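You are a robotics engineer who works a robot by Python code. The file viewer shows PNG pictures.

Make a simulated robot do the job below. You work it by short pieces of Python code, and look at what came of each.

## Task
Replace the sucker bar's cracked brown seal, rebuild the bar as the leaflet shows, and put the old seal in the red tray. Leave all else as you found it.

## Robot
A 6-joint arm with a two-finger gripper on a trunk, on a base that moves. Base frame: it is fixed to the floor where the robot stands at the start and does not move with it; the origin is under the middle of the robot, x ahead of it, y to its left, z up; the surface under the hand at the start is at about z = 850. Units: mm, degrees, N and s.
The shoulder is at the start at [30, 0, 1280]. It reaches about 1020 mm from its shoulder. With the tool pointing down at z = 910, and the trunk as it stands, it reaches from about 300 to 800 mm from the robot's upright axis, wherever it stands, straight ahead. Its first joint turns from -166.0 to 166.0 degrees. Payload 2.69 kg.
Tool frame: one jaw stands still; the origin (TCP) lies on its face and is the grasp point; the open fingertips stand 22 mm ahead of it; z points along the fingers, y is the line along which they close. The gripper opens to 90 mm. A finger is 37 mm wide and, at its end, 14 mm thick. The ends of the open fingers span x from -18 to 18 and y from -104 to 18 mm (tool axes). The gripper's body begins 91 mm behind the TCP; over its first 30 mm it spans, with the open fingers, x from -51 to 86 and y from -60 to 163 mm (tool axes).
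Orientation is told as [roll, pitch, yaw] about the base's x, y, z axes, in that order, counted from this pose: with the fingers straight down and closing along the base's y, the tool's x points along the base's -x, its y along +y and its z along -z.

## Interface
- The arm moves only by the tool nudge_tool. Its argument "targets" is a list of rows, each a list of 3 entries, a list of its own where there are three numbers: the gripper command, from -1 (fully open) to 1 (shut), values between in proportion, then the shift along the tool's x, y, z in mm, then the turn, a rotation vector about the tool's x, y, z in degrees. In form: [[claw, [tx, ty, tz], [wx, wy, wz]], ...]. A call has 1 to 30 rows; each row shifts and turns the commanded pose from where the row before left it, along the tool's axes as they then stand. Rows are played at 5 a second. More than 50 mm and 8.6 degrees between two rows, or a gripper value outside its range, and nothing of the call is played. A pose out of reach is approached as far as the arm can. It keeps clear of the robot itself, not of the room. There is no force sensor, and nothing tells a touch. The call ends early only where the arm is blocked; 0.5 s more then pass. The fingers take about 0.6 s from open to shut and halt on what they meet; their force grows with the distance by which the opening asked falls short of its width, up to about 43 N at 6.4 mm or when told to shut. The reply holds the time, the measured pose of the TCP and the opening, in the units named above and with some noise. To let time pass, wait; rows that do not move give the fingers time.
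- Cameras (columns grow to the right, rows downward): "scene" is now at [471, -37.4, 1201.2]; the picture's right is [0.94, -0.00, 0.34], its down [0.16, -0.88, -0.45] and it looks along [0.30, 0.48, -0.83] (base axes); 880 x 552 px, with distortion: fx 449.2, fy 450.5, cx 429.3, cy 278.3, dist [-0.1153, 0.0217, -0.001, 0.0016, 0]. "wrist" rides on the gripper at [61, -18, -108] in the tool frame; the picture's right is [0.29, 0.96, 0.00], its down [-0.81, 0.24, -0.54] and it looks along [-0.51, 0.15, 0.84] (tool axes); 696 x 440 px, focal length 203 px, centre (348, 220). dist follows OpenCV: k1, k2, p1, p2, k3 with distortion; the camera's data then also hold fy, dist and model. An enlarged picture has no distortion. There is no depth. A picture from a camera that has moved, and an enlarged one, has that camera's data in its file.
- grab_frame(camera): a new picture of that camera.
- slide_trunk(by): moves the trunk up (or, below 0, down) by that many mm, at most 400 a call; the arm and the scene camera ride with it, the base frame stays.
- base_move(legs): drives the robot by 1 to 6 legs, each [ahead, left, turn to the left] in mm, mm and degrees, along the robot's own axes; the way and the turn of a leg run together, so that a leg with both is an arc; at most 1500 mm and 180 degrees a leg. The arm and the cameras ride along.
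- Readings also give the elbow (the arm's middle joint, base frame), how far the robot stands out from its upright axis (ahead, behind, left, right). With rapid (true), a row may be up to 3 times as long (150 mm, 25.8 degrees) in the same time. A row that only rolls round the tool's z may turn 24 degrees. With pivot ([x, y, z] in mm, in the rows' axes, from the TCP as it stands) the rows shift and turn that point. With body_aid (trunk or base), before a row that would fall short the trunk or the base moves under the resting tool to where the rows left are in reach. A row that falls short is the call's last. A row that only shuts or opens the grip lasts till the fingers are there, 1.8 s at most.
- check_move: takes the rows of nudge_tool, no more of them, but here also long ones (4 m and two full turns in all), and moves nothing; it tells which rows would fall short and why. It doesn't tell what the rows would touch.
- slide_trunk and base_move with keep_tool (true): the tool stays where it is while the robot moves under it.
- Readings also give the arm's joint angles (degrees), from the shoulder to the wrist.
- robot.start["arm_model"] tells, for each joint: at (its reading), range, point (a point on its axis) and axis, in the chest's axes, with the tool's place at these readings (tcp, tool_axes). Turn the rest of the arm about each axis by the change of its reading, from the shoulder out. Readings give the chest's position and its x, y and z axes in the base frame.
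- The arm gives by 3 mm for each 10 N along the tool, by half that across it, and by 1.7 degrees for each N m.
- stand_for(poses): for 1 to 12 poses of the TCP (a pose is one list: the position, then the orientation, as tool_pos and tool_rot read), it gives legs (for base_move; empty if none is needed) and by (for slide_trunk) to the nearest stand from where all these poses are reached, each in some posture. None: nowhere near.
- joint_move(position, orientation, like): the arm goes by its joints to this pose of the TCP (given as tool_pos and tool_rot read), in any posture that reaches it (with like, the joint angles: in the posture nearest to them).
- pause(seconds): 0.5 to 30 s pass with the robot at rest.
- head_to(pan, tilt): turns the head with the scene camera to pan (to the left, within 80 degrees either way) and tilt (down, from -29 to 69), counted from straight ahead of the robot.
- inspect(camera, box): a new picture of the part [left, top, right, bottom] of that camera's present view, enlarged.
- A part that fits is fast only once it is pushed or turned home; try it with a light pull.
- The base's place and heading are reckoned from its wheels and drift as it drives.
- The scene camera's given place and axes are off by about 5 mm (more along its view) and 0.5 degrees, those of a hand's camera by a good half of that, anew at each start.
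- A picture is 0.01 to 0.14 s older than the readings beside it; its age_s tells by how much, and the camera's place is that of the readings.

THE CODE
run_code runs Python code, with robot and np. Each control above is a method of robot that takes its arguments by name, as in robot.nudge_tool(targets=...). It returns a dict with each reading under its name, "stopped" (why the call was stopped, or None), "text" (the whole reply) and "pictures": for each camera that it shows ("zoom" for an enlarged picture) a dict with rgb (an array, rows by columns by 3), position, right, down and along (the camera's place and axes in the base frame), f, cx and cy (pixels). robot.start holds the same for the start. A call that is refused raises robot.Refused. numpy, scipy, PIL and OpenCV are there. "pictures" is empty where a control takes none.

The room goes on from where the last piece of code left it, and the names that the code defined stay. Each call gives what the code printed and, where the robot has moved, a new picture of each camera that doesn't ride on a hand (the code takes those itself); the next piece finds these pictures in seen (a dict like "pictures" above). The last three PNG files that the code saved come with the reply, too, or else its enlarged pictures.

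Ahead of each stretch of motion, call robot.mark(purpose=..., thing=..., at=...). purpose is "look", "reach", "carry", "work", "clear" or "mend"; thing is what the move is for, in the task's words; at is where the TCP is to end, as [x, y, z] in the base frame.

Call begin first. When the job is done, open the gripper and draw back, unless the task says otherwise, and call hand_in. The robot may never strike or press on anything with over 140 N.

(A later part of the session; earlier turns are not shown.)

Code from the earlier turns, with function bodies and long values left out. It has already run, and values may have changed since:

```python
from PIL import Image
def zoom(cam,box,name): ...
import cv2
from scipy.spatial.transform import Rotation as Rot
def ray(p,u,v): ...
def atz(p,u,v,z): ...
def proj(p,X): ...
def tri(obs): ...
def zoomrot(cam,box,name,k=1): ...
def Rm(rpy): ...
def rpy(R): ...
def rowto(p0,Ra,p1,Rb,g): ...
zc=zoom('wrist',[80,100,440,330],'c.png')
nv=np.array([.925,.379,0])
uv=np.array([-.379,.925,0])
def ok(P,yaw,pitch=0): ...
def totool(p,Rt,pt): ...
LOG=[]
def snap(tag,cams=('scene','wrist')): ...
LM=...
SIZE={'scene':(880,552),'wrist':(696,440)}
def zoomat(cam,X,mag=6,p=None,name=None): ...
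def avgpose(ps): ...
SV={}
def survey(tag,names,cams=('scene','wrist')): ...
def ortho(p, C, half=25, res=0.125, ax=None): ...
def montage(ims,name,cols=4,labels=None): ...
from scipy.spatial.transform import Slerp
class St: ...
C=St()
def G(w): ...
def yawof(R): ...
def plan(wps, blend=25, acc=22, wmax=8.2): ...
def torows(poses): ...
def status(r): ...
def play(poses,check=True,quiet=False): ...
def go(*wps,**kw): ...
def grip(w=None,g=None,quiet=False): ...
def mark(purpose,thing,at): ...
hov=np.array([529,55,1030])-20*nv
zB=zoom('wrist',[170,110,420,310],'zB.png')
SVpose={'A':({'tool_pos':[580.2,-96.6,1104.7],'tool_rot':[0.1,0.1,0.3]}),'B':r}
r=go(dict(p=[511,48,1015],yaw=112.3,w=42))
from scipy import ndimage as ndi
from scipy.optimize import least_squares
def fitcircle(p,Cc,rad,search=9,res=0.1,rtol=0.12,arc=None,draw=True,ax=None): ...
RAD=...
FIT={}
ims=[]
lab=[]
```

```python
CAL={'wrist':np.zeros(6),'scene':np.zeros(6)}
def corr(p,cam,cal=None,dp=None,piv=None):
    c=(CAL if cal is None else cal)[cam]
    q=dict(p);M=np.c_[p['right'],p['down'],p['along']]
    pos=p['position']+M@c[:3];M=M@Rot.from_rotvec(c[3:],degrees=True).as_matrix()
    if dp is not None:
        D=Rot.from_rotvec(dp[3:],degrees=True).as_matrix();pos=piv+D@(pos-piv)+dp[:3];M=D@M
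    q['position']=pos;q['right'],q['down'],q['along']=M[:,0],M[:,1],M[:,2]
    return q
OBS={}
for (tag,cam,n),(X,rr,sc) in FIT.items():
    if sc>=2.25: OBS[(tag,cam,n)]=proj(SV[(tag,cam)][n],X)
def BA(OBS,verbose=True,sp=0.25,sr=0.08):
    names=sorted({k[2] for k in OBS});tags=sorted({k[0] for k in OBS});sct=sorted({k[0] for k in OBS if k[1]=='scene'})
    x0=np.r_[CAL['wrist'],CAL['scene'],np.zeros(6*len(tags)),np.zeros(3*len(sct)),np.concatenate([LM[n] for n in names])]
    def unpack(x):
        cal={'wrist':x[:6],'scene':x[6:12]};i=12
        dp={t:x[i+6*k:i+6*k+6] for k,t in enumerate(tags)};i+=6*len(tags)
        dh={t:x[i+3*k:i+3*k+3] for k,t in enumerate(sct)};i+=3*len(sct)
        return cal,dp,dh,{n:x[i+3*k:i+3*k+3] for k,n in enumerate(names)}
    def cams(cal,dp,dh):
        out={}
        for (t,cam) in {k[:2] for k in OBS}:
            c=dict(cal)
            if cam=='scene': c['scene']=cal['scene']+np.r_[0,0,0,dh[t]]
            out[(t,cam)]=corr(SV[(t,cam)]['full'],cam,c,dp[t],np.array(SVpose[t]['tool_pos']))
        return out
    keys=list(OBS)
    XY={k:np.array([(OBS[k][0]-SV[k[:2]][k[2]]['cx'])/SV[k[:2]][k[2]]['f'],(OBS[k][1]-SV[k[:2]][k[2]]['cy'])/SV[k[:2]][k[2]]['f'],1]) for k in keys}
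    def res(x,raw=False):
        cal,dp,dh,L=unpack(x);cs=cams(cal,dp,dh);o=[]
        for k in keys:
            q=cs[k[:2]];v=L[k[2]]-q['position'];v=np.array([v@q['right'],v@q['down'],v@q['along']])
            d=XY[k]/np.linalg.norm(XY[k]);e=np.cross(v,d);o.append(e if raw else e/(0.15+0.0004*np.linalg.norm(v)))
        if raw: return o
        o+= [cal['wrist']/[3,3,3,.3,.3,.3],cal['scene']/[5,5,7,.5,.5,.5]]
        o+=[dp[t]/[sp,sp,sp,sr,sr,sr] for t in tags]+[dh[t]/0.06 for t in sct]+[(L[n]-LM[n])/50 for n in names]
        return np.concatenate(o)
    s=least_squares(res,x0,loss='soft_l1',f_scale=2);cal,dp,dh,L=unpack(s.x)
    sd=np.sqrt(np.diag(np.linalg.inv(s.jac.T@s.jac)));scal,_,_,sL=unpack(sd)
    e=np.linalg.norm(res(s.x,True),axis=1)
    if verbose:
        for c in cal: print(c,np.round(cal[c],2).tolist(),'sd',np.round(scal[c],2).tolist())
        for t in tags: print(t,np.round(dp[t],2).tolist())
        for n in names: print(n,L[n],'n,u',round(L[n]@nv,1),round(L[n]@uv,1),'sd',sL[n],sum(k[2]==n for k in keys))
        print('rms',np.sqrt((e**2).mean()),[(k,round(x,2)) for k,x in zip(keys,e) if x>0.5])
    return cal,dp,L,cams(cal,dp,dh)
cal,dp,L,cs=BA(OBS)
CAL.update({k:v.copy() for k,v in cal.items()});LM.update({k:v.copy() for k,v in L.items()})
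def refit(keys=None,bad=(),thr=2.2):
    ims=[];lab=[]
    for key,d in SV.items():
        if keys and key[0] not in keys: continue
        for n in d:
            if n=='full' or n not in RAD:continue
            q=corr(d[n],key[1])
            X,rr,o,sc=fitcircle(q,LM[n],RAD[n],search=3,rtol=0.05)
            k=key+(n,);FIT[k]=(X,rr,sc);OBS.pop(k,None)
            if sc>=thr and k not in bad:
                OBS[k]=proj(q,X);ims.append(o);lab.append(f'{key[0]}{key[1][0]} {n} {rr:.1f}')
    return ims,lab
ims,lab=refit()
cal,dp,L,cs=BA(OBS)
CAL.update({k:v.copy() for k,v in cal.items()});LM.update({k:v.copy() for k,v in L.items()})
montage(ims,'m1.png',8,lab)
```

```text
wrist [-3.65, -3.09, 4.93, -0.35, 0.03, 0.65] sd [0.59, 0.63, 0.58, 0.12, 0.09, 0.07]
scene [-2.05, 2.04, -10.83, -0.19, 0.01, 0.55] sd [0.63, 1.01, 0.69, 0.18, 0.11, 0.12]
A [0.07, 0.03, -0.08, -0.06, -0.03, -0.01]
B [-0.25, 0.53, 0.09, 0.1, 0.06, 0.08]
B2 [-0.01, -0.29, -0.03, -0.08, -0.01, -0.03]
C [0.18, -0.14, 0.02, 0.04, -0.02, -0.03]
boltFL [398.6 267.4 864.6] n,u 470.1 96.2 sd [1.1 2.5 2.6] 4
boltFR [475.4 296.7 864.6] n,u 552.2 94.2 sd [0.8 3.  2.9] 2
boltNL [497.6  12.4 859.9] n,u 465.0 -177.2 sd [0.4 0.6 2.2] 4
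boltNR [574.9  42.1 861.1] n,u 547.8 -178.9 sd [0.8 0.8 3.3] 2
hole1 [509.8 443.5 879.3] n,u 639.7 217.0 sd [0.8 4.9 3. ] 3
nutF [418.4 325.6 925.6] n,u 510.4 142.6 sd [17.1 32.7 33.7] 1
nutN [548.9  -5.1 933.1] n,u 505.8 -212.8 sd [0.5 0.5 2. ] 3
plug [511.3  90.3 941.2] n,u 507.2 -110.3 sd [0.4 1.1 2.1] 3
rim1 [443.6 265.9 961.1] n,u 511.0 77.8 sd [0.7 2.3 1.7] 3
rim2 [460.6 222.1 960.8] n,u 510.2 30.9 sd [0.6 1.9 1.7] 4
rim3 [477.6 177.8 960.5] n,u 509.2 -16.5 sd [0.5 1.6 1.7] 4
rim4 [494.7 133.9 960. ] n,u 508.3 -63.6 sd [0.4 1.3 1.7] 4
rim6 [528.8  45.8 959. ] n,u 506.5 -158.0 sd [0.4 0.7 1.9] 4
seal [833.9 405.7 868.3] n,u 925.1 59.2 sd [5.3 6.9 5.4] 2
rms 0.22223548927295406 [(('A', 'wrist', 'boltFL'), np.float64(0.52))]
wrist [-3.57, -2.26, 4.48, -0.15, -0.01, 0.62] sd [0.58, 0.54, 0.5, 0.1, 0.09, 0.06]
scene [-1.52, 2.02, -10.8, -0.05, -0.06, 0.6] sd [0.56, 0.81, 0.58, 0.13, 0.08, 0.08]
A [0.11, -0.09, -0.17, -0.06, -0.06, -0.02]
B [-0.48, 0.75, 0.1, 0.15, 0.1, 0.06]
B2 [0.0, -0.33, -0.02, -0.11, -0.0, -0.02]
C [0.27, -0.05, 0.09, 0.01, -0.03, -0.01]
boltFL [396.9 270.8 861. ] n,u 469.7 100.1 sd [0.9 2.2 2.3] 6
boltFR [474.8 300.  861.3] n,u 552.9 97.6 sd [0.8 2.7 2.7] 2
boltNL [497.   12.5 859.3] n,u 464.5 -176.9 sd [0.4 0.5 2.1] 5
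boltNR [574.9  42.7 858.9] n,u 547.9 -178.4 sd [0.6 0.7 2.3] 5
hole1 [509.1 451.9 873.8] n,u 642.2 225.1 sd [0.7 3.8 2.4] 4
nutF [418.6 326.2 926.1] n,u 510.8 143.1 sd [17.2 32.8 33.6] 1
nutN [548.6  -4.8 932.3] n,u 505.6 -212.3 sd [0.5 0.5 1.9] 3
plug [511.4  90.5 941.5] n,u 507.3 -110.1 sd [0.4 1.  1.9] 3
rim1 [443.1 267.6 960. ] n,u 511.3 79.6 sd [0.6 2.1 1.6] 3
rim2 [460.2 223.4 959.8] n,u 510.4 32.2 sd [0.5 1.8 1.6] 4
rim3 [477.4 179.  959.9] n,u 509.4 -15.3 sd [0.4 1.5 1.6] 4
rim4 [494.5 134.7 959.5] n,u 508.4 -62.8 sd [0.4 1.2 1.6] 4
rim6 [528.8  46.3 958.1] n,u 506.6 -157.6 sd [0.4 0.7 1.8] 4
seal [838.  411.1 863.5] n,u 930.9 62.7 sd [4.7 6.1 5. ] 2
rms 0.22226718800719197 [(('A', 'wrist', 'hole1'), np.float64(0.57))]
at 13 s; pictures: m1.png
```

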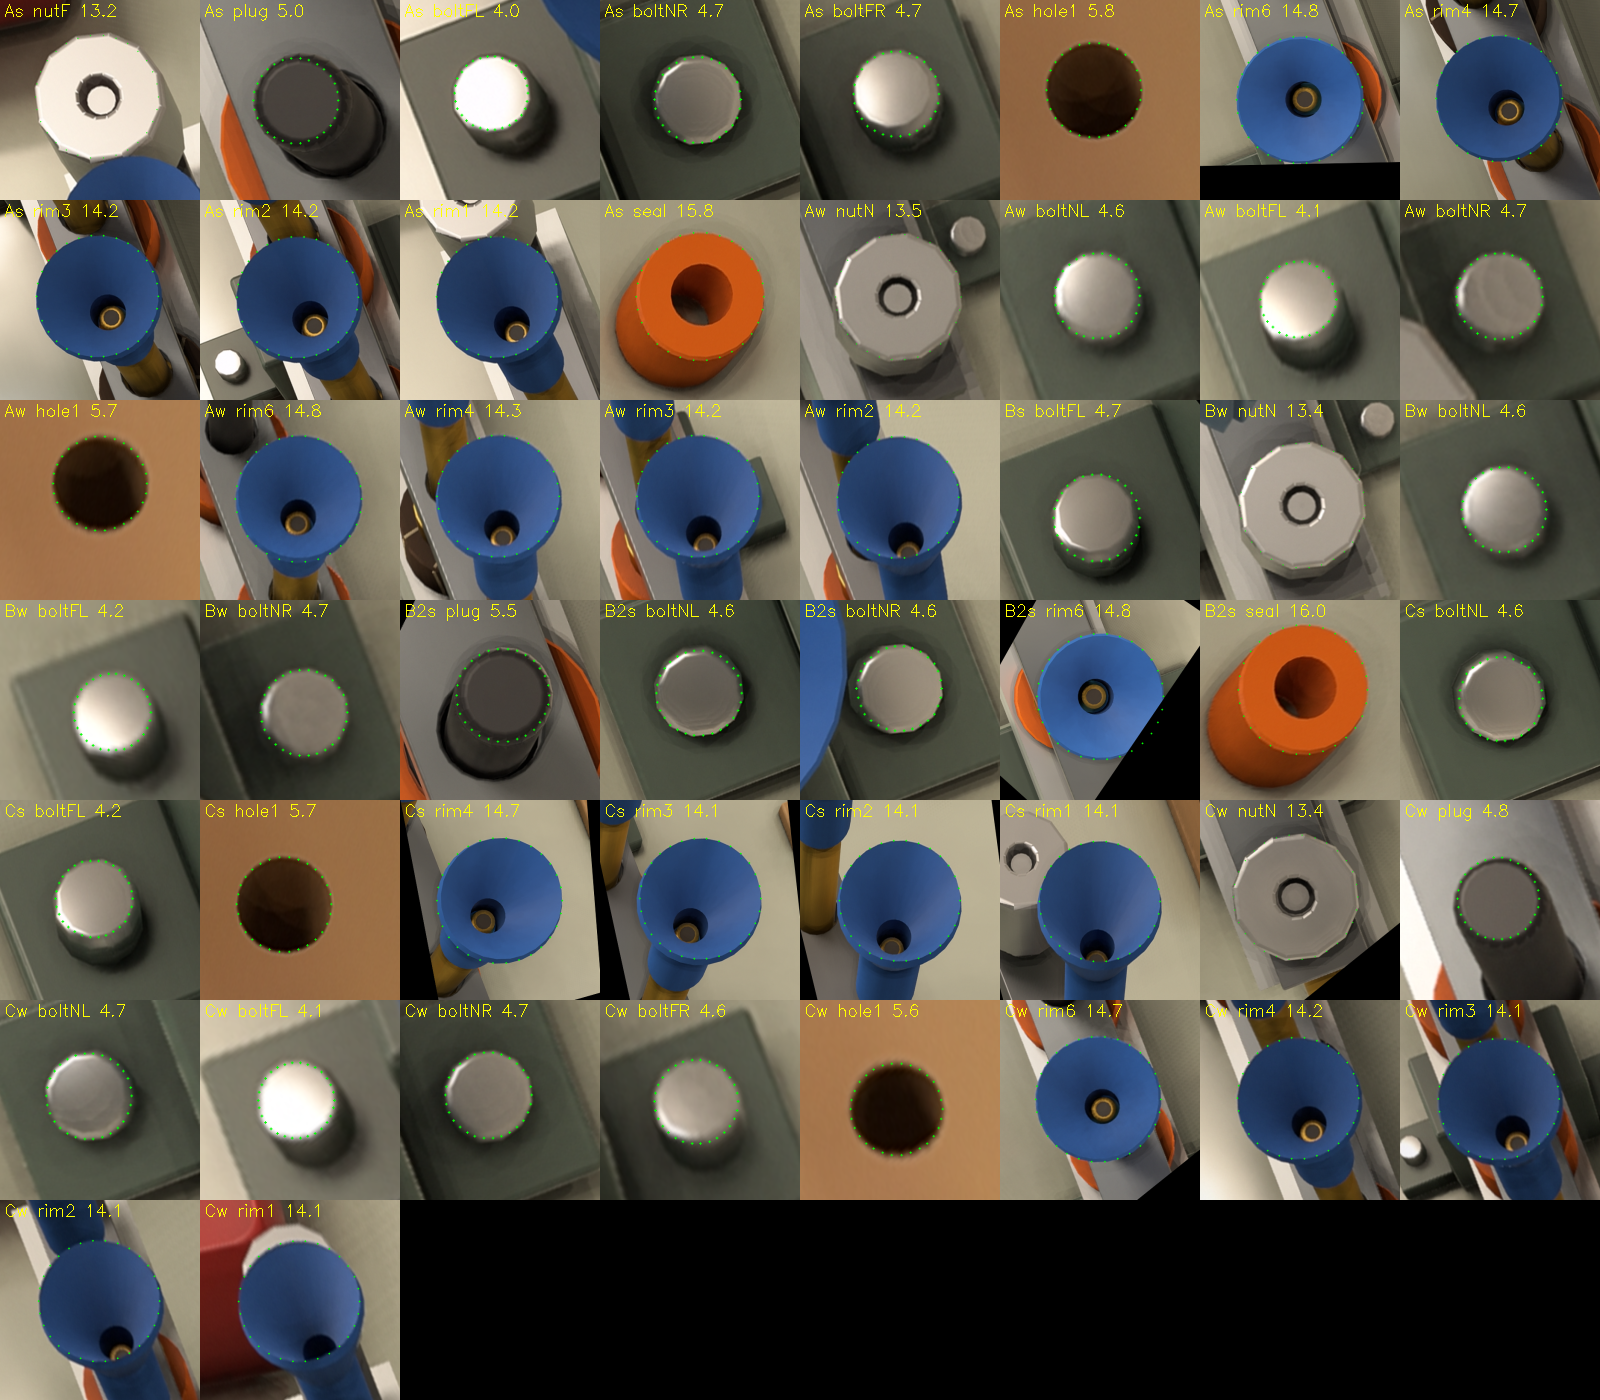

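```python
f1=zoom('wrist',[310,160,426,233],'f1.png')
f2=zoom('wrist',[200,135,350,255],'f2.png')
f3=zoom('scene',[0,300,400,552],'f3.png')
f4=zoom('wrist',[310,225,426,298],'f4.png')
f5=zoom('scene',[160,470,307,552],'f5.png')
for n in ['f1.png','f2.png','f3.png']: Image.open(n).save(n)
```

```text
at 13 s; pictures: f1.png, f2.png, f3.png
```

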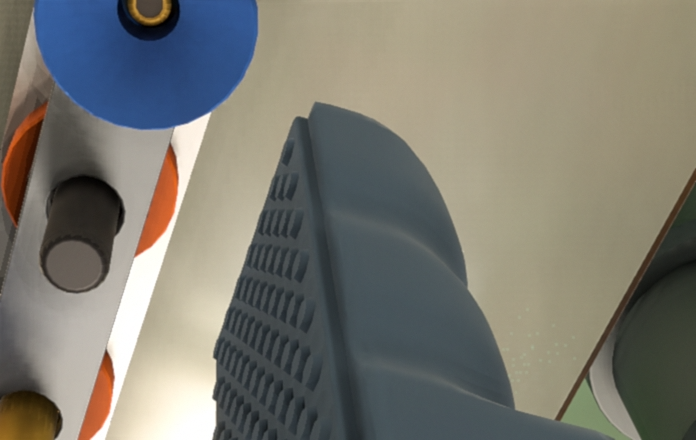

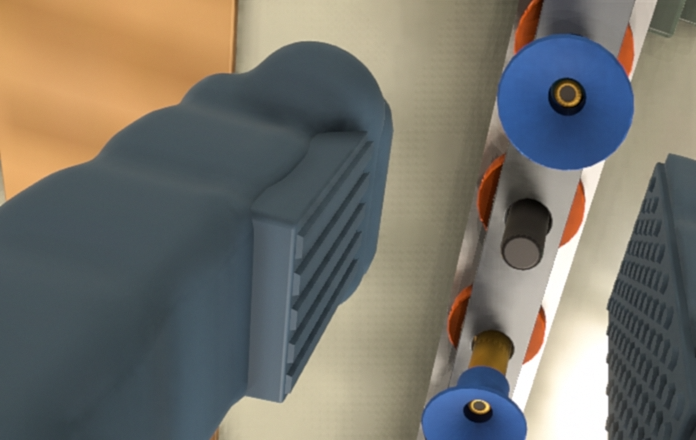

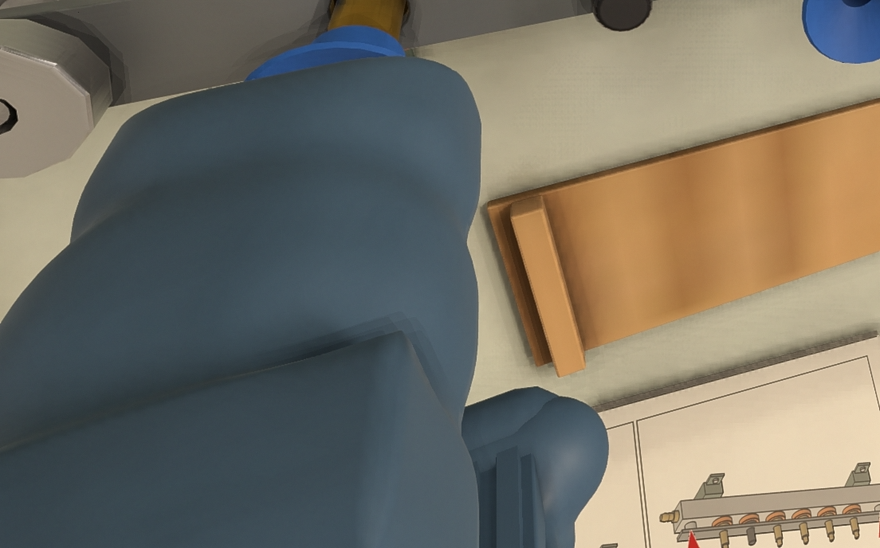

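```python
def intool(p,cam,rd): return totool(corr(p,cam),Rm(rd['tool_rot']),np.array(rd['tool_pos']))
def sym(q1,a,q2,b):
    o,d=ray(q1,*a);o2,d2=ray(q2,*b);o2=o2*[-1,1,1];d2=d2*[-1,1,1]
    A=np.zeros((3,3));bb=np.zeros(3)
    for oo,dd in[(o,d),(o2,d2)]:
        M=np.eye(3)-np.outer(dd,dd);A+=M;bb+=M@oo
    X=np.linalg.solve(A,bb);return X,np.linalg.norm(np.cross(X-o,d))
def atx(q,uv_,x):
    o,d=ray(q,*uv_);return o+d*(x-o[0])/d[0]
def aty(q,uv_,y):
    o,d=ray(q,*uv_);return o+d*(y-o[1])/d[1]
rc=SVpose['C']
q1=intool(f1,'wrist',rc);q2=intool(f2,'wrist',rc)
print('cam',q1['position'])
print('fixed tip',sym(q1,(297,118),q1,(215,353)), atx(q1,(297,118),17),atx(q1,(314,102),18.4),aty(q1,(297,118),0),aty(q1,(215,353),0))
print('mov back',sym(q2,(295,228),q2,(283,402)))
for x in[12,14,16,18]: print(x,atx(q2,(295,228),x),atx(q2,(370,135),x),atx(q2,(283,402),-x),atx(q2,(355,262),-x),atx(q2,(383,100),x),atx(q2,(310,42),x))
qB=intool(zB,'wrist',SVpose['B']);print('B',sym(qB,(203,172),qB,(205,283)),atx(qB,(203,172),14),atx(qB,(225,110),14))
qc=intool(zc,'wrist',{'tool_pos':[446.2,-193.8,1102.9],'tool_rot':[.1,.1,0]});print('0',sym(qc,(180,158),qc,(197,266)),atx(qc,(180,158),14),atx(qc,(185,100),14))
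q3=intool(f3,'scene',rc);print(q3['position'])
print(tri([(q2,355,262),(q3,533,457)]),tri([(q2,362,235),(q3,515,449)]))
for n in ['f4.png','f5.png']: Image.open(n).save(n)
```

```text
cam [  59.7  -20.8 -103. ]
fixed tip (array([15.6,  0.4, 21.8]), np.float64(0.1470118762418742)) [17.  -0.1 17.9] [18.4  1.5 20.1] [16.8  0.  18.5] [-14.6   0.   20.2]
mov back (array([ 13.3, -45.2, -25.5]), np.float64(0.0234035197576495))
12 [ 12.  -45.9 -23.3] [ 12.  -45.9   9.3] [-12.  -44.8 -27. ] [-12.  -46.2  10.4] [ 12.  -48.1  25.6] [ 12.  -67.   45.4]
14 [ 14.  -44.8 -26.6] [ 14.  -44.9   4.6] [-14.  -45.4 -24.9] [-14.  -46.9  13.6] [ 14.  -46.9  20.2] [ 14.  -65.1  39.2]
16 [ 16.  -43.8 -30. ] [ 16.  -43.8  -0.1] [-16.  -46.1 -22.7] [-16.  -47.6  16.7] [ 16.  -45.8  14.9] [ 16.  -63.2  33. ]
18 [ 18.  -42.7 -33.3] [ 18.  -42.8  -4.8] [-18.  -46.8 -20.6] [-18.  -48.3  19.9] [ 18.  -44.7   9.5] [ 18.  -61.2  26.8]
B (array([ 13.6, -59.2, -23.5]), np.float64(0.09934347142816594)) [ 14.  -58.8 -24. ] [ 14.  -68.2   7. ]
0 (array([ 13.7, -76.6, -33.2]), np.float64(0.28234002918959966)) [ 14.  -76.  -33.5] [ 14.  -92.   -7.7]
[-32.9  70.9 -86.2]
(array([ -9.6, -45.8,   3.8]), [np.float64(1.7751948380924718), np.float64(1.7751948380924745)]) (array([ -6.7, -46.3,   7.1]), [np.float64(2.3375850774781033), np.float64(2.337585077478114)])
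at 13 s; pictures: f4.png, f5.png
```

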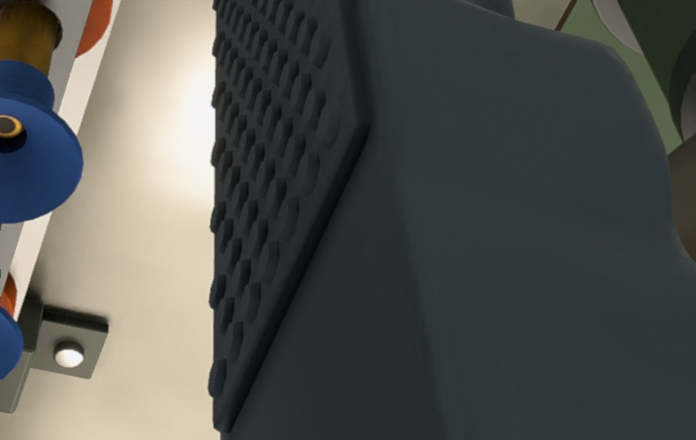

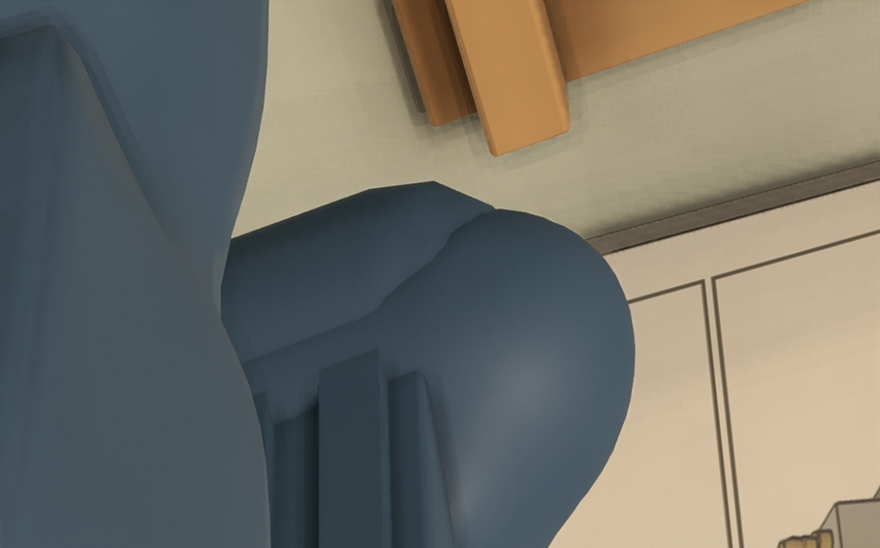

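```python
f6=zoom('wrist',[225,160,341,233],'f6.png')
q5=intool(f5,'scene',rc);q6=intool(f6,'wrist',rc)
print(sym(q2,(392,118),q2,(366,270)))
for a in [(366,270),(372,255),(345,300),(356,290)]:
    for b in [(433,181),(372,189),(495,209)]:
        print(a,b,tri([(q2,*a),(q5,*b)]))
im=f6['rgb'].astype(float);Image.fromarray(np.clip((im/255)**0.7*330,0,255).astype('u1')).save('f6.png')
```

```text
(array([ 14.4, -44.1,  12.5]), np.float64(0.49031152358207464))
(366, 270) (433, 181) (array([-12.8, -43.8,  11.2]), [np.float64(0.7554913338381295), np.float64(0.7554913338381314)])
(366, 270) (372, 189) (array([-11. , -42.8,  10. ]), [np.float64(1.9204724817501255), np.float64(1.9204724817501095)])
(366, 270) (495, 209) (array([-14.3, -44.9,  10.7]), [np.float64(1.0279148096110176), np.float64(1.0279148096110216)])
(372, 255) (433, 181) (array([-11.8, -44.3,  12.9]), [np.float64(0.5047493045188496), np.float64(0.5047493045188556)])
(372, 255) (372, 189) (array([ -9.9, -43.3,  11.7]), [np.float64(0.6923695217096103), np.float64(0.692369521709604)])
(372, 255) (495, 209) (array([-13.2, -45.3,  12.3]), [np.float64(2.3105049917261296), np.float64(2.3105049917261122)])
(345, 300) (433, 181) (array([-14.9, -43.9,   8.1]), [np.float64(3.767445773791186), np.float64(3.7674457737911755)])
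(345, 300) (372, 189) (array([-13. , -42.7,   6.8]), [np.float64(4.866309547441359), np.float64(4.866309547441364)])
(345, 300) (495, 209) (array([-16.4, -45.1,   7.8]), [np.float64(2.022622136010006), np.float64(2.022622136009987)])
(356, 290) (433, 181) (array([-14.2, -43.4,   9. ]), [np.float64(2.5268278907230246), np.float64(2.526827890723016)])
(356, 290) (372, 189) (array([-12.3, -42.3,   7.7]), [np.float64(3.648465314025476), np.float64(3.6484653140254726)])
(356, 290) (495, 209) (array([-15.6, -44.5,   8.6]), [np.float64(0.7729781152968318), np.float64(0.7729781152968479)])
at 13 s; pictures: f6.png
```

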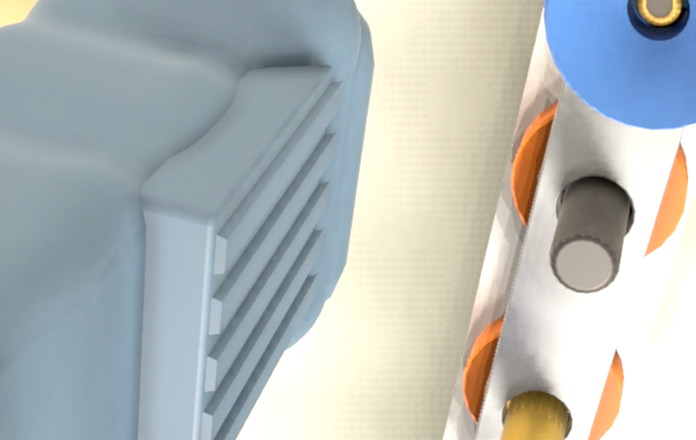

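```python
import matplotlib; matplotlib.use('Agg'); import matplotlib.pyplot as plt
def fmask(p):
    im=ndi.gaussian_filter(p['rgb'].astype(float),(0.7,0.7,0));R_,G_,B_=im[...,0],im[...,1],im[...,2]
    m=(B_>R_*1.12)&(B_<G_*1.35)&(B_>G_*1.0)
    return ndi.binary_fill_holes(ndi.binary_opening(m,iterations=1))
gx,gy,gz=np.meshgrid(np.arange(-30,30.1,.5),np.arange(-80,-30,.5),np.arange(-20,40,.5),indexing='ij')
Pg=np.stack([gx,gy,gz],-1).reshape(-1,3)
def inside(q,m,P):
    X=P-q['position'];d=X@q['along'];u=q['cx']+q['f']*(X@q['right'])/d;v=q['cy']+q['f']*(X@q['down'])/d
    ok=(u>=0)&(u<m.shape[1]-1)&(v>=0)&(v<m.shape[0]-1)
    o=np.ones(len(P),bool);o[ok]=m[np.round(v[ok]).astype(int),np.round(u[ok]).astype(int)];return o
occ=np.ones(len(Pg),bool)
for q,p in[(q2,f2),(q5,f5),(q3,f3)]:
    m=fmask(p)
    for s in(1,-1): occ&=inside(q,m,Pg*[s,1,1])
occ=occ.reshape(gx.shape)
fig,ax=plt.subplots(1,3,figsize=(15,6))
for x,c in[(0,'k'),(8,'b'),(13,'g'),(16,'r'),(19,'m')]:
    i=int((x+30)/.5);ax[0].contour(gy[i],gz[i],occ[i],[.5],colors=c)
ax[0].set_aspect(1);ax[0].grid();ax[0].set_xlabel('y');ax[0].set_ylabel('z')
ax[1].contourf(gx[:,0,:],gz[:,0,:],occ.any(1));ax[1].set_aspect(1);ax[1].grid()
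ax[2].imshow(fmask(f2));plt.savefig('hull.png')
```

```text
Traceback (most recent call last):
  File "code23", line 2, in <module>
    import matplotlib; matplotlib.use('Agg'); import matplotlib.pyplot as plt
    ^^^^^^^^^^^^^^^^^
ModuleNotFoundError: No module named 'matplotlib'
at 13 s; pictures: none, as the robot has not moved
```

```python
def fmask(p):
    im=ndi.gaussian_filter(p['rgb'].astype(float),(0.7,0.7,0));R_,G_,B_=im[...,0],im[...,1],im[...,2]
    m=(B_>R_*1.12)&(B_<G_*1.35)&(B_>G_*1.0)
    return ndi.binary_fill_holes(ndi.binary_opening(m,iterations=1))
gx,gy,gz=np.meshgrid(np.arange(-30,30.1,.5),np.arange(-80,-30,.5),np.arange(-20,40,.5),indexing='ij')
Pg=np.stack([gx,gy,gz],-1).reshape(-1,3)
def inside(q,m,P):
    X=P-q['position'];d=X@q['along'];u=q['cx']+q['f']*(X@q['right'])/d;v=q['cy']+q['f']*(X@q['down'])/d
    ok=(u>=0)&(u<m.shape[1]-1)&(v>=0)&(v<m.shape[0]-1)
    o=np.ones(len(P),bool);o[ok]=m[np.round(v[ok]).astype(int),np.round(u[ok]).astype(int)];return o
occ=np.ones(len(Pg),bool)
for q,p in[(q2,f2),(q5,f5),(q3,f3)]:
    m=fmask(p)
    for s in(1,-1): occ&=inside(q,m,Pg*[s,1,1])
occ=occ.reshape(gx.shape)
ims=[];lab=[]
def gridim(m,x0,z0):
    im=cv2.resize((m.T*120+60).astype('u1'),None,fx=3,fy=3,interpolation=cv2.INTER_NEAREST);im=np.dstack([im]*3)
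    for k in range(0,im.shape[1],60): cv2.line(im,(k,0),(k,999),(0,0,255),1);cv2.putText(im,str(x0+k//6),(k+2,im.shape[0]-4),0,.4,(255,255,255))
    for k in range(0,im.shape[0],60): cv2.line(im,(0,k),(999,k),(0,0,255),1);cv2.putText(im,str(z0+k//6),(2,k+30 if k==0 else k-2),0,.4,(255,255,255))
    return im
for x in[0,8,13,16,19]:
    ims.append(gridim(occ[int((x+30)/.5)],-80,-20));lab.append(f'   x={x}')
ims.append(gridim(occ.any(1),-30,-20));lab.append('   xz')
montage(ims,'hull.png',3,lab)
```

```text
at 13 s; pictures: hull.png
```

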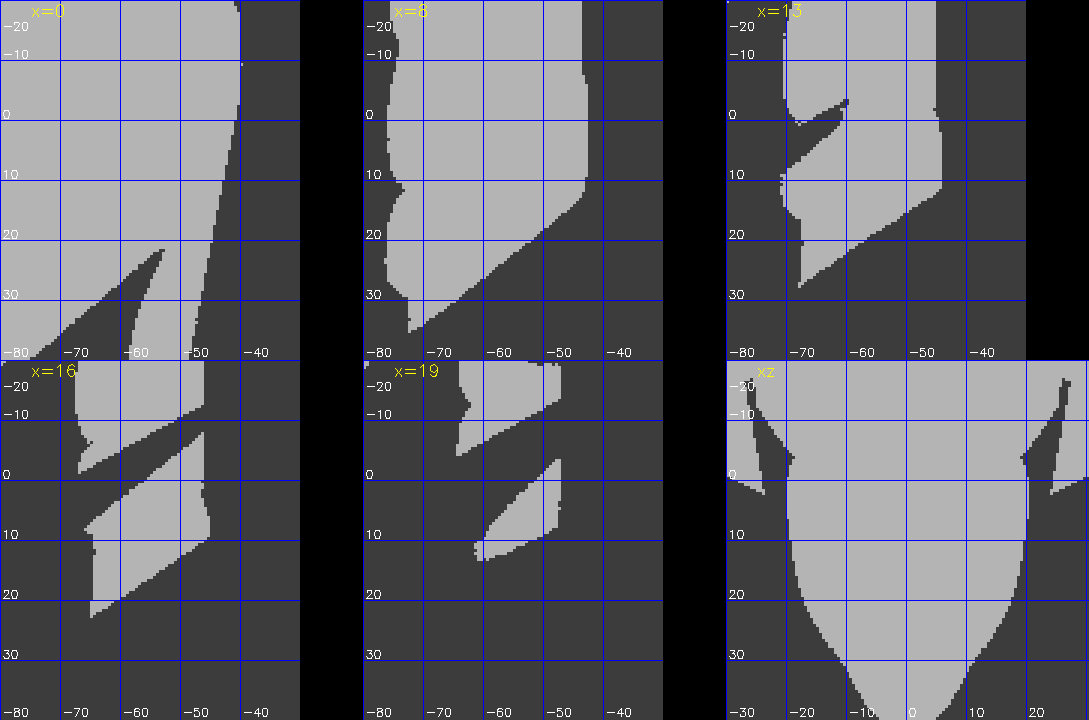

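```python
BY=21.2
def setbar(a):
    global BY,N_,U_,YAW
    BY=a;N_=np.array([np.cos(np.radians(a)),np.sin(np.radians(a)),0]);U_=np.array([-N_[1],N_[0],0]);YAW=90+a
setbar(21.2);Z_=np.array([0,0,1.])
def meas(r=None):
    r=r or C.last;return np.array(r['tool_pos'],float),Rm(r['tool_rot'])
C.e=np.zeros(3);C.eR=np.eye(3)
def learn():
    mp,mR=meas();C.e=mp-C.p;C.eR=mR@C.R.T
def W(p=None,yaw=None,R=None,**k):
    d=dict(k)
    if p is not None: d['p']=np.array(p,float)-C.e
    if yaw is not None: R=Rm([0,0,yaw])
    if R is not None: d['R']=C.eR.T@R
    return d
def wz(X,mag=6,name=None,cam='wrist'):
    p=robot.grab_frame(camera=cam)['pictures'][cam]
    q=corr(p,cam);u,v=proj(q,X);Wd,H=SIZE[cam];w,h=Wd/mag,H/mag
    l=min(max(u-w/2,0),Wd-w);t=min(max(v-h/2,0),H-h)
    z=robot.inspect(camera=cam,box=[int(l),int(t),int(l+w),int(t+h)])['pictures']['zoom']
    if name: Image.fromarray(z['rgb']).save(name)
    z=corr(z,cam);z['rd']=C.last;return z
learn()
c6=LM['rim6'].copy();c6[2]=959
tp=c6-N_*(14.8+2.2)+Z_*2
mark('reach','sucker',tp)
r=go(W(tp+Z_*28,yaw=YAW,w=41),W(tp,v=15))
SVpose['D']=r
survey('D',list(LM))
z=wz(c6,3.5,'z.png')
```

```text
t=14.1 pos=[514.8  39.8 977.9] rot=[-0.3, -0.3, 111.1] w=40.7 dpos=[-0.   1.3 17. ] drot=[0.13, -0.06, 0.2] j=[9.7, 36.5, 0.0, 136.6, 3.4, 6.8, -123.8] stop=None
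D scene 13 pos [ 436.3   50.9 1055.1] sd [0. 0. 0.]
D wrist 14 pos [ 552.6  -12.9 1086.3] sd [0. 0. 0.]
at 14 s; pictures: scene, z.png
```

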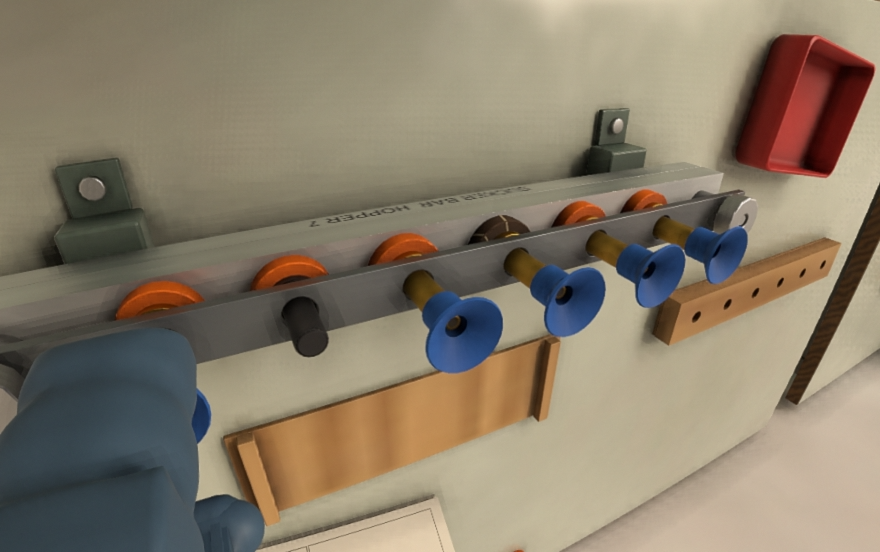

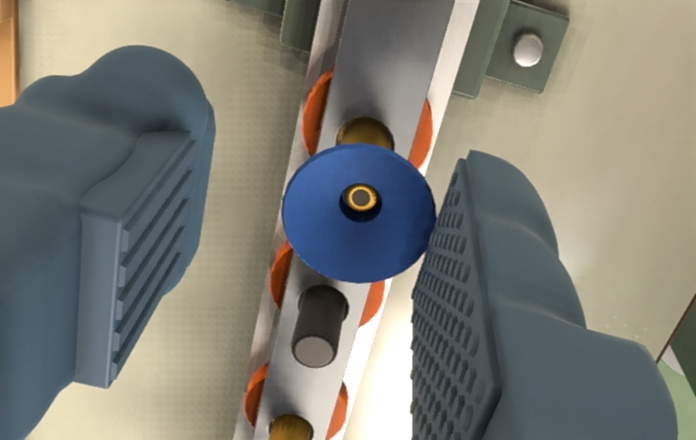

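```python
zD=z
mp,mR=meas()
mark('mend','sucker',mp+Z_*2-N_*3)
r=play([(C.p+Z_*10,C.R,C.g),(C.p+Z_*19,C.R,C.g),(C.p+Z_*20-N_*3.5,C.R,C.g)])
SVpose['E']=r
survey('E',list(LM))
zE=wz(c6,3.5,'z.png')
for zz in(zD,zE):
    X,rr,o,sc=fitcircle(zz,c6,14.7,search=3)
    mp,mR=meas(zz['rd']);print(X,rr,sc,'tool',mR.T@(X-mp))
ims,lab=refit(['D','E'])
cal,dp,L,cs=BA(OBS)
```

```text
t=15.2 pos=[510.9  37.2 980.6] rot=[-0.1, -0.3, 111.2] w=40.7 dpos=[-0.7 -0.1 -0.3] drot=[0.05, 0.12, 0.3] j=[9.8, 35.5, 0.0, 137.7, 2.2, 6.7, -122.7] stop=None
E scene 13 pos [ 433.3   50.3 1058.1] sd [0. 0. 0.]
E wrist 14 pos [ 550.8  -13.4 1088. ] sd [0. 0. 0.]
[528.3  44.3 959. ] 14.70837393426963 2.530558348411395 tool [  0.7 -14.2  19. ]
[531.   44.7 959. ] 14.615884059268872 2.725477685822369 tool [  0.4 -21.4  21.6]
wrist [-3.99, -1.76, 5.29, -0.08, 0.04, 0.54] sd [0.4, 0.42, 0.41, 0.07, 0.07, 0.05]
scene [-1.16, 1.77, -10.37, -0.04, -0.07, 0.53] sd [0.4, 0.6, 0.46, 0.12, 0.07, 0.07]
A [0.11, -0.05, -0.12, -0.05, -0.07, -0.04]
B [-0.38, 0.4, 0.1, 0.13, 0.1, 0.06]
B2 [-0.0, -0.27, -0.02, -0.1, -0.01, -0.01]
C [0.86, -0.35, -0.04, -0.01, -0.06, -0.05]
D [0.2, 0.15, -0.16, -0.03, 0.01, 0.07]
E [-0.77, 0.12, 0.25, 0.04, 0.02, -0.0]
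boltFL [396.3 272.6 858.6] n,u 469.9 101.9 sd [0.7 1.5 1.5] 10
boltFR [474.6 302.2 858.7] n,u 553.6 99.6 sd [0.6 1.9 1.7] 4
boltNL [497.4  12.6 857.7] n,u 464.9 -176.8 sd [0.3 0.4 1.3] 9
boltNR [575.6  43.2 857.1] n,u 548.7 -178.2 sd [0.4 0.5 1.6] 7
hole1 [509.1 455.5 871.1] n,u 643.5 228.4 sd [0.6 2.7 1.6] 8
nutF [419.1 326.4 926.1] n,u 511.4 143.1 sd [17.2 32.8 33.6] 1
nutN [549.2  -4.5 931. ] n,u 506.3 -212.3 sd [0.3 0.3 1.3] 5
plug [511.7  91.3 939.6] n,u 508.0 -109.5 sd [0.3 0.7 1.2] 4
rim1 [442.8 269.3 958.3] n,u 511.7 81.2 sd [0.5 1.4 1. ] 7
rim2 [460.1 224.6 958.4] n,u 510.8 33.4 sd [0.4 1.2 1. ] 8
rim3 [477.5 180.1 958.4] n,u 509.9 -14.3 sd [0.4 1.  1. ] 8
rim4 [494.7 135.6 958.3] n,u 509.0 -62.1 sd [0.3 0.8 1. ] 8
rim6 [529.1  46.7 956.7] n,u 507.2 -157.3 sd [0.3 0.5 1.2] 6
seal [840.7 415.  860.7] n,u 934.9 65.2 sd [4.2 5.3 4.4] 2
rms 0.2516156449775028 [(('D', 'wrist', 'rim6'), np.float64(1.42))]
at 15 s; pictures: scene, z.png
```

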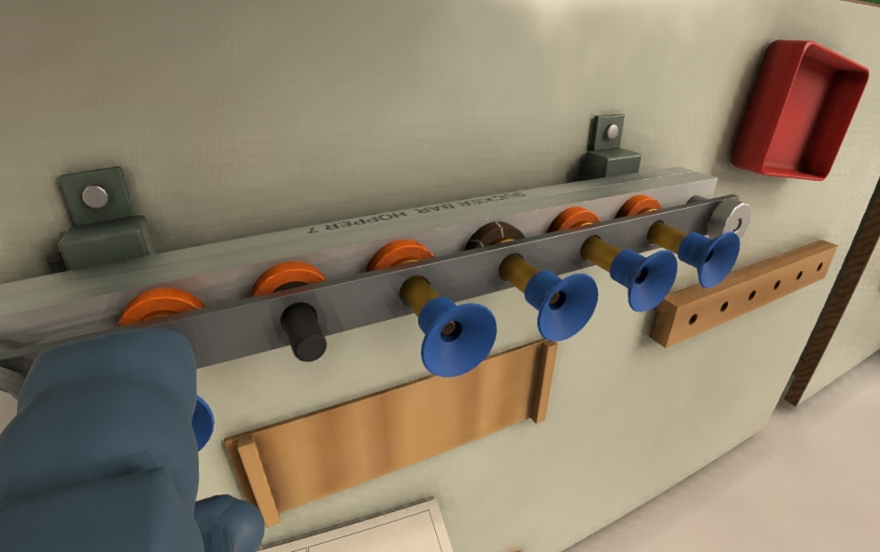

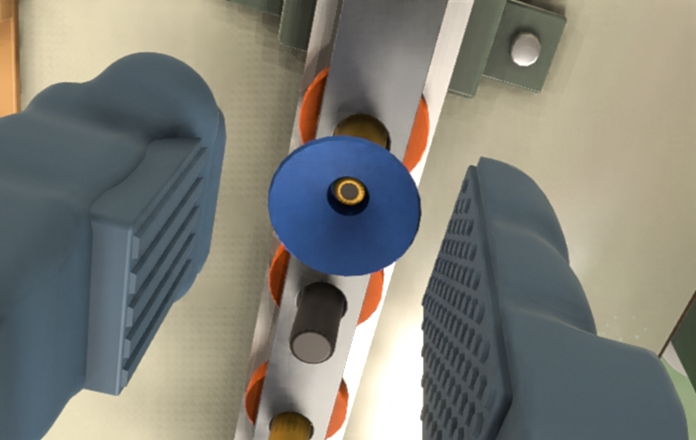

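```python
OBS.pop(('D','wrist','rim6'))
cal,dp,L,cs=BA(OBS,False);CAL.update({k:v.copy() for k,v in cal.items()});LM.update({k:v.copy() for k,v in L.items()})
axp=np.array([132.1,95])
def tang(q,u,v):
    o,d=ray(q,u,v);t=(axp-o[:2])@d[:2]/(d[:2]@d[:2]);X=o+d*t;return round(np.linalg.norm(X[:2]-axp)),round(X[2]),X[:2]-axp
q=corr(SV[('B','scene')]['full'],'scene')
for a in[(685,5),(662,100),(652,190),(625,260),(595,305),(105,185),(270,305),(15,100)]: print(a,tang(q,*a))
q=corr(SV[('A','scene')]['full'],'scene')
for a in[(50,207),(170,290),(235,335),(258,400),(255,480)]: print('A',a,tang(q,*a))
am=robot.start['arm_model']
def fk(j):
    T=np.eye(4)
    for k in range(7):
        a=np.array(am['axis'][k]);
        if not a.any(): continue
        Rk=Rot.from_rotvec(a/np.linalg.norm(a)*np.radians(j[k]-am['at'][k])).as_matrix();pk=np.array(am['point'][k])
        M=np.eye(4);M[:3,:3]=Rk;M[:3,3]=pk-Rk@pk;T=T@M
    return T[:3,:3]@np.array(am['tcp'])+T[:3,3],T[:3,:3]@np.array(am['tool_axes']).T
def ik(p,R,dz=0,db=np.zeros(3),j0=None):
    ch=np.array(C.last['chest position'])+[0,0,dz]+db;A=np.array(C.last['chest axes']).T
    j0=np.array(j0 if j0 is not None else C.last['joint angles'],float)
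    def f(j):
        a,b=fk(j);return np.r_[ch+A@a-p,3*Rot.from_matrix(A@b@R.T).as_rotvec(degrees=True),1e-3*(j-j0)]
    s=least_squares(f,j0);return s.x,np.linalg.norm(s.fun[:3])
for dz in[0,-60,-90,-120]:
    print(dz)
    for nm,p in[('s6',LM['rim6']-15*N_+3*Z_),('s2',LM['rim2']-15*N_+3*Z_),('s2hi',LM['rim2']-15*N_+45*Z_),('nutF',LM['nutF']-14*N_),('stem3',LM['rim3']-6*N_-25*Z_)]:
        print('  ',nm,*ik(p,Rm([0,0,YAW]),dz))
```

```text
(685, 5) (174, 1030, array([135.2, 109.7]))
(662, 100) (172, 972, array([132. , 109.7]))
(652, 190) (177, 897, array([138.8, 109.7]))
(625, 260) (168, 782, array([128. , 109.5]))
(595, 305) (146, 635, array([101. , 105.5]))
(105, 185) (172, 1066, array([  78. , -153.6]))
(270, 305) (171, 933, array([  76.9, -153.2]))
(15, 100) (168, 1111, array([  72.7, -151.1]))
A (50, 207) (174, 1043, array([ 85.6, 151.9]))
A (170, 290) (169, 907, array([ 80.8, 148.2]))
A (235, 335) (162, 794, array([ 75.5, 143.8]))
A (258, 400) (101, 673, array([33.2, 95.5]))
A (255, 480) (7, 608, array([-0.5, -6.5]))
0
   s6 [   9.2   39.7    0.   135.8    0.4    4.5 -120.5] 1.1233955280164813e-06
   s2 [-23.   38.3  -0.  143.6  -1.   -1.8 -86.9] 1.277335477531177e-05
   s2hi [-23.   30.3   0.  144.8   0.4   4.8 -88.3] 1.2553821680743304e-05
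   nutF [-42.2  44.9   0.  138.4  -0.5  -3.3 -68.2] 1.842170860662736e-05
   stem3 [-14.3  43.5   0.  140.5  -0.5  -4.1 -96.1] 9.45406411338539e-06
-60
   s6 [   9.2   29.8    0.   137.3    0.1   13.  -120.3] 2.008393920288927e-06
   s2 [-23.   26.9   0.  145.1   0.2   8.  -88.2] 1.2697528313408475e-05
   s2hi [-23.   19.1   0.  145.1   0.1  15.7 -88.1] 1.3390194594884528e-05
   nutF [-42.2  34.2   0.  140.9   0.3   4.8 -69. ] 1.830333113774983e-05
   stem3 [-14.3  32.6   0.  142.9   0.4   4.5 -97. ] 8.982808864254621e-06
-90
   s6 [   9.2   24.9   -0.   137.4    0.1   17.7 -120.2] 3.5146686403102916e-06
   s2 [-23.   21.3   0.  145.2   0.1  13.4 -88.1] 1.3137797681678216e-05
   s2hi [-23.   13.9   0.  144.6   0.1  21.5 -88. ] 1.4174142024302663e-05
   nutF [-42.2  28.9  -0.  141.5   0.2   9.6 -68.8] 1.839773708486866e-05
   stem3 [-14.3  27.1  -0.  143.4   0.2   9.5 -96.8] 9.256393665656775e-06
-120
   s6 [   9.2   20.3    0.   137.1    0.1   22.7 -120.2] 5.031750485391977e-06
   s2 [-23.   15.9  -0.  144.9   0.1  19.2 -88. ] 1.3838248994221217e-05
   s2hi [-22.9   8.9  -0.  143.6   0.1  27.4 -88. ] 1.5089566613357732e-05
   nutF [-42.2  23.7   0.  141.7   0.1  14.6 -68.8] 1.8637624297172224e-05
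   stem3 [-14.3  21.7   0.  143.5   0.1  14.8 -96.7] 9.838031473469521e-06
at 15 s; pictures: none, as the robot has not moved
```

```python
mark('reach','sucker',meas()[0])
r=robot.slide_trunk(by=-100,keep_tool=True)
print(r['text']);C.last=r
SVpose['F']=r
survey('F',list(LM))
z=wz(c6,3.5,'z.png')
X,rr,o,sc=fitcircle(z,[529,46.7,957],14.7,search=3)
mp,mR=meas();print(X,rr,sc,'tool',mR.T@(X-mp),mp-C.p)
```

```text
time_s: 17.2
tool_pos: [511.1, 38.7, 981.3]
tool_rot: [-0.1, -0.2, 111.2]
gripper_width: 40.7
joint angles: [9.7, 19.0, 0.0, 138.1, 0.6, 22.7, -121.1]
elbow: [327.6, 66.4, 1550.8]
trunk travel left (down, up): [-249.0, 291.0]
robot x, y, heading: [132.1, 95.0, 0.2]
stands out: [443.0, 270.0, 270.0, 270.0]
chest position: [134.3, 94.9, 1178.5]
chest axes: [[1.0, 0.0052, -0.0022], [-0.0052, 1.0, 0.0003], [0.0022, -0.0003, 1.0]]
head pan, tilt: [-24.9, 27.9]
F scene 13 pos [ 433.1   50.6 1058.9] sd [0. 0. 0.]
F wrist 14 pos [ 550.6  -13.  1089.4] sd [0. 0. 0.]
[530.2  46.8 957. ] 14.876350531060476 2.689738926802769 tool [ -0.5 -20.7  24.3] [-0.5  1.4  0.4]
at 17 s; pictures: scene, z.png
```

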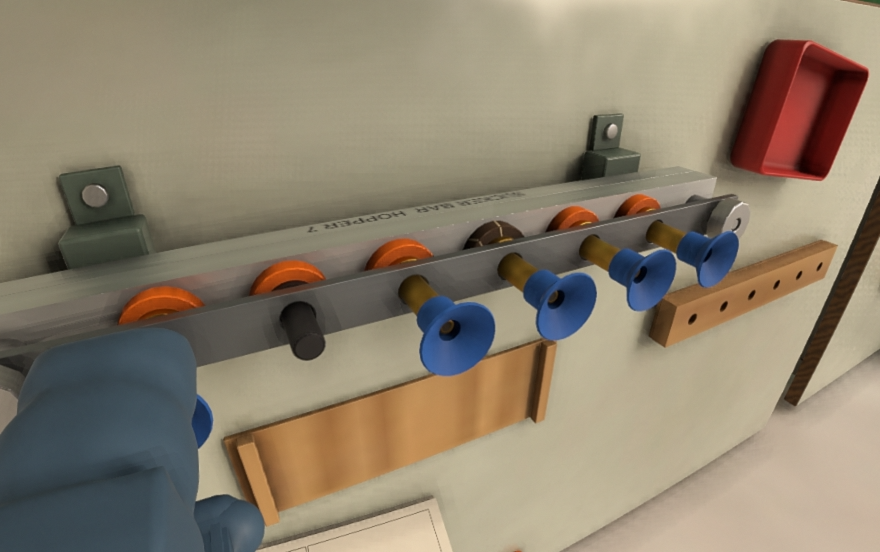

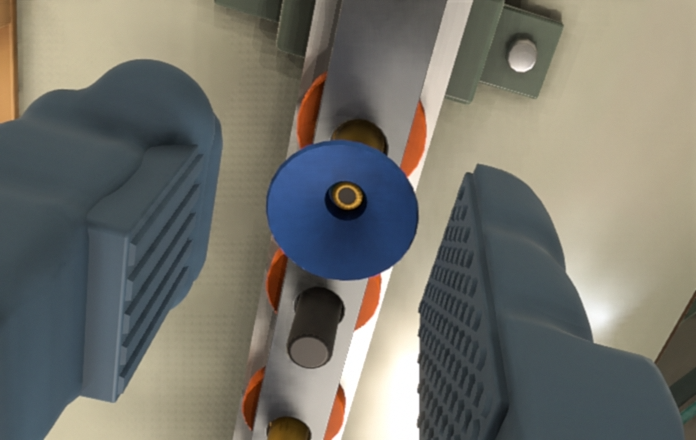

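```python
# tool pose from the wrist picture's own pose data
_p=robot.start['pictures']['wrist'];_Rt=Rm(robot.start['tool_rot']);_pt=np.array(robot.start['tool_pos'])
Ms=[];cs_=[]
for t in['A','B','C','D','E','F']:
    p=SV[(t,'wrist')]['full'];Rt=Rm(SVpose[t]['tool_rot']);pt=np.array(SVpose[t]['tool_pos'])
    Ms.append(Rt.T@np.c_[p['right'],p['down'],p['along']]);cs_.append(Rt.T@(p['position']-pt));print(t,np.round(cs_[-1],2).tolist())
MC=Rot.from_matrix(Ms).mean().as_matrix();CC=np.mean(cs_,0);print(np.round(CC,2).tolist(),np.round(MC,4).tolist())
def camtool():
    # calibrated wrist camera in the tool frame
    c=CAL['wrist'];return CC+MC@c[:3],MC@Rot.from_rotvec(c[3:],degrees=True).as_matrix()
def tz(P,mag=4,name=None):
    # enlarged wrist picture about tool-frame point P; camera data in the tool frame, plus the tool's pose
    pos,M=camtool();v=M.T@(np.array(P,float)-pos);u,vv=348+202.8*v[0]/v[2],220+202.8*v[1]/v[2];w,h=696/mag,440/mag
    l=min(max(u-w/2,0),696-w);t=min(max(vv-h/2,0),440-h)
    z=robot.inspect(camera='wrist',box=[int(l),int(t),int(l+w),int(t+h)])['pictures']['zoom']
    if name: Image.fromarray(z['rgb']).save(name)
    Rt=np.c_[z['right'],z['down'],z['along']]@MC.T;U,_,Vt=np.linalg.svd(Rt);Rt=U@Vt
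    q=dict(z);q['tR']=Rt;q['tp']=z['position']-Rt@CC
    q['position']=pos;q['right'],q['down'],q['along']=M[:,0],M[:,1],M[:,2]
    return q
AXT=(np.array([0,1.,0]),np.array([1.,0,0]))
def tfit(P,rad,mag=5,search=4,name=None,**k):
    q=tz(P,mag,name);X,rr,o,sc=fitcircle(q,P,rad,search=search,ax=AXT,**k)
    return X,rr,sc,q,o
X,rr,sc,q,o=tfit([0,-20,24.3],14.8);print(X,rr,sc,q['tp'])
def rel(d,**k):
    # waypoint shifted by d (tool axes) from the commanded pose
    return dict(p=C.p+C.R@np.array(d,float),**k)
mark('reach','sucker',q['tp']+q['tR']@[X[0],X[1]+14.8,21.3])
r=go(rel([X[0],X[1]+17.5,21.3],v=12,b=2),rel([X[0],X[1]+15.0,21.3],w=35,v=3))
X,rr,sc,q,o=tfit([0,-15,3],14.8,mag=4,name='z0.png');print(X,rr,sc,q['tp'])
r=grip(g=1)
X,rr,sc,q,o=tfit([0,-15,3],14.8,mag=4,name='z.png');print(X,rr,sc,q['tp'])
```

```text
A [61.18, -16.79, -106.92]
B [61.27, -18.5, -106.31]
C [61.22, -17.51, -107.95]
D [62.21, -16.86, -108.64]
E [61.04, -19.09, -107.69]
F [62.11, -18.32, -108.29]
[61.5, -17.85, -107.63] [[0.2872, -0.8088, -0.5131], [0.9579, 0.2424, 0.1541], [-0.0003, -0.5358, 0.8444]]
[ -0.5 -20.2  24.3] 14.790112498064346 2.7590359796978716 [511.7  38.5 982.1]
t=18.3 pos=[515.4  40.  959.9] rot=[0.0, -0.3, 111.1] w=35.0 dpos=[-0.8  0.3  0.3] drot=[0.02, 0.22, 0.2] j=[9.4, 22.7, 0.0, 137.7, 0.7, 19.7, -120.8] stop=None
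[ -0.9 -16.4   3. ] 14.698405880516933 2.4781817839020386 [516.6  41.1 960.9]
t=19.1 pos=[515.2  40.3 959.8] rot=[0.0, -0.3, 111.2] w=25.1 dpos=[-1.   0.6  0.2] drot=[0.02, 0.22, 0.3] j=[9.3, 22.7, 0.0, 137.7, 0.8, 19.7, -120.8] stop=None
[ -1.3 -15.1   3. ] 14.288187579603324 2.1585415008765176 [516.4  41.4 960.8]
at 19 s; pictures: scene, z0.png, z.png
```

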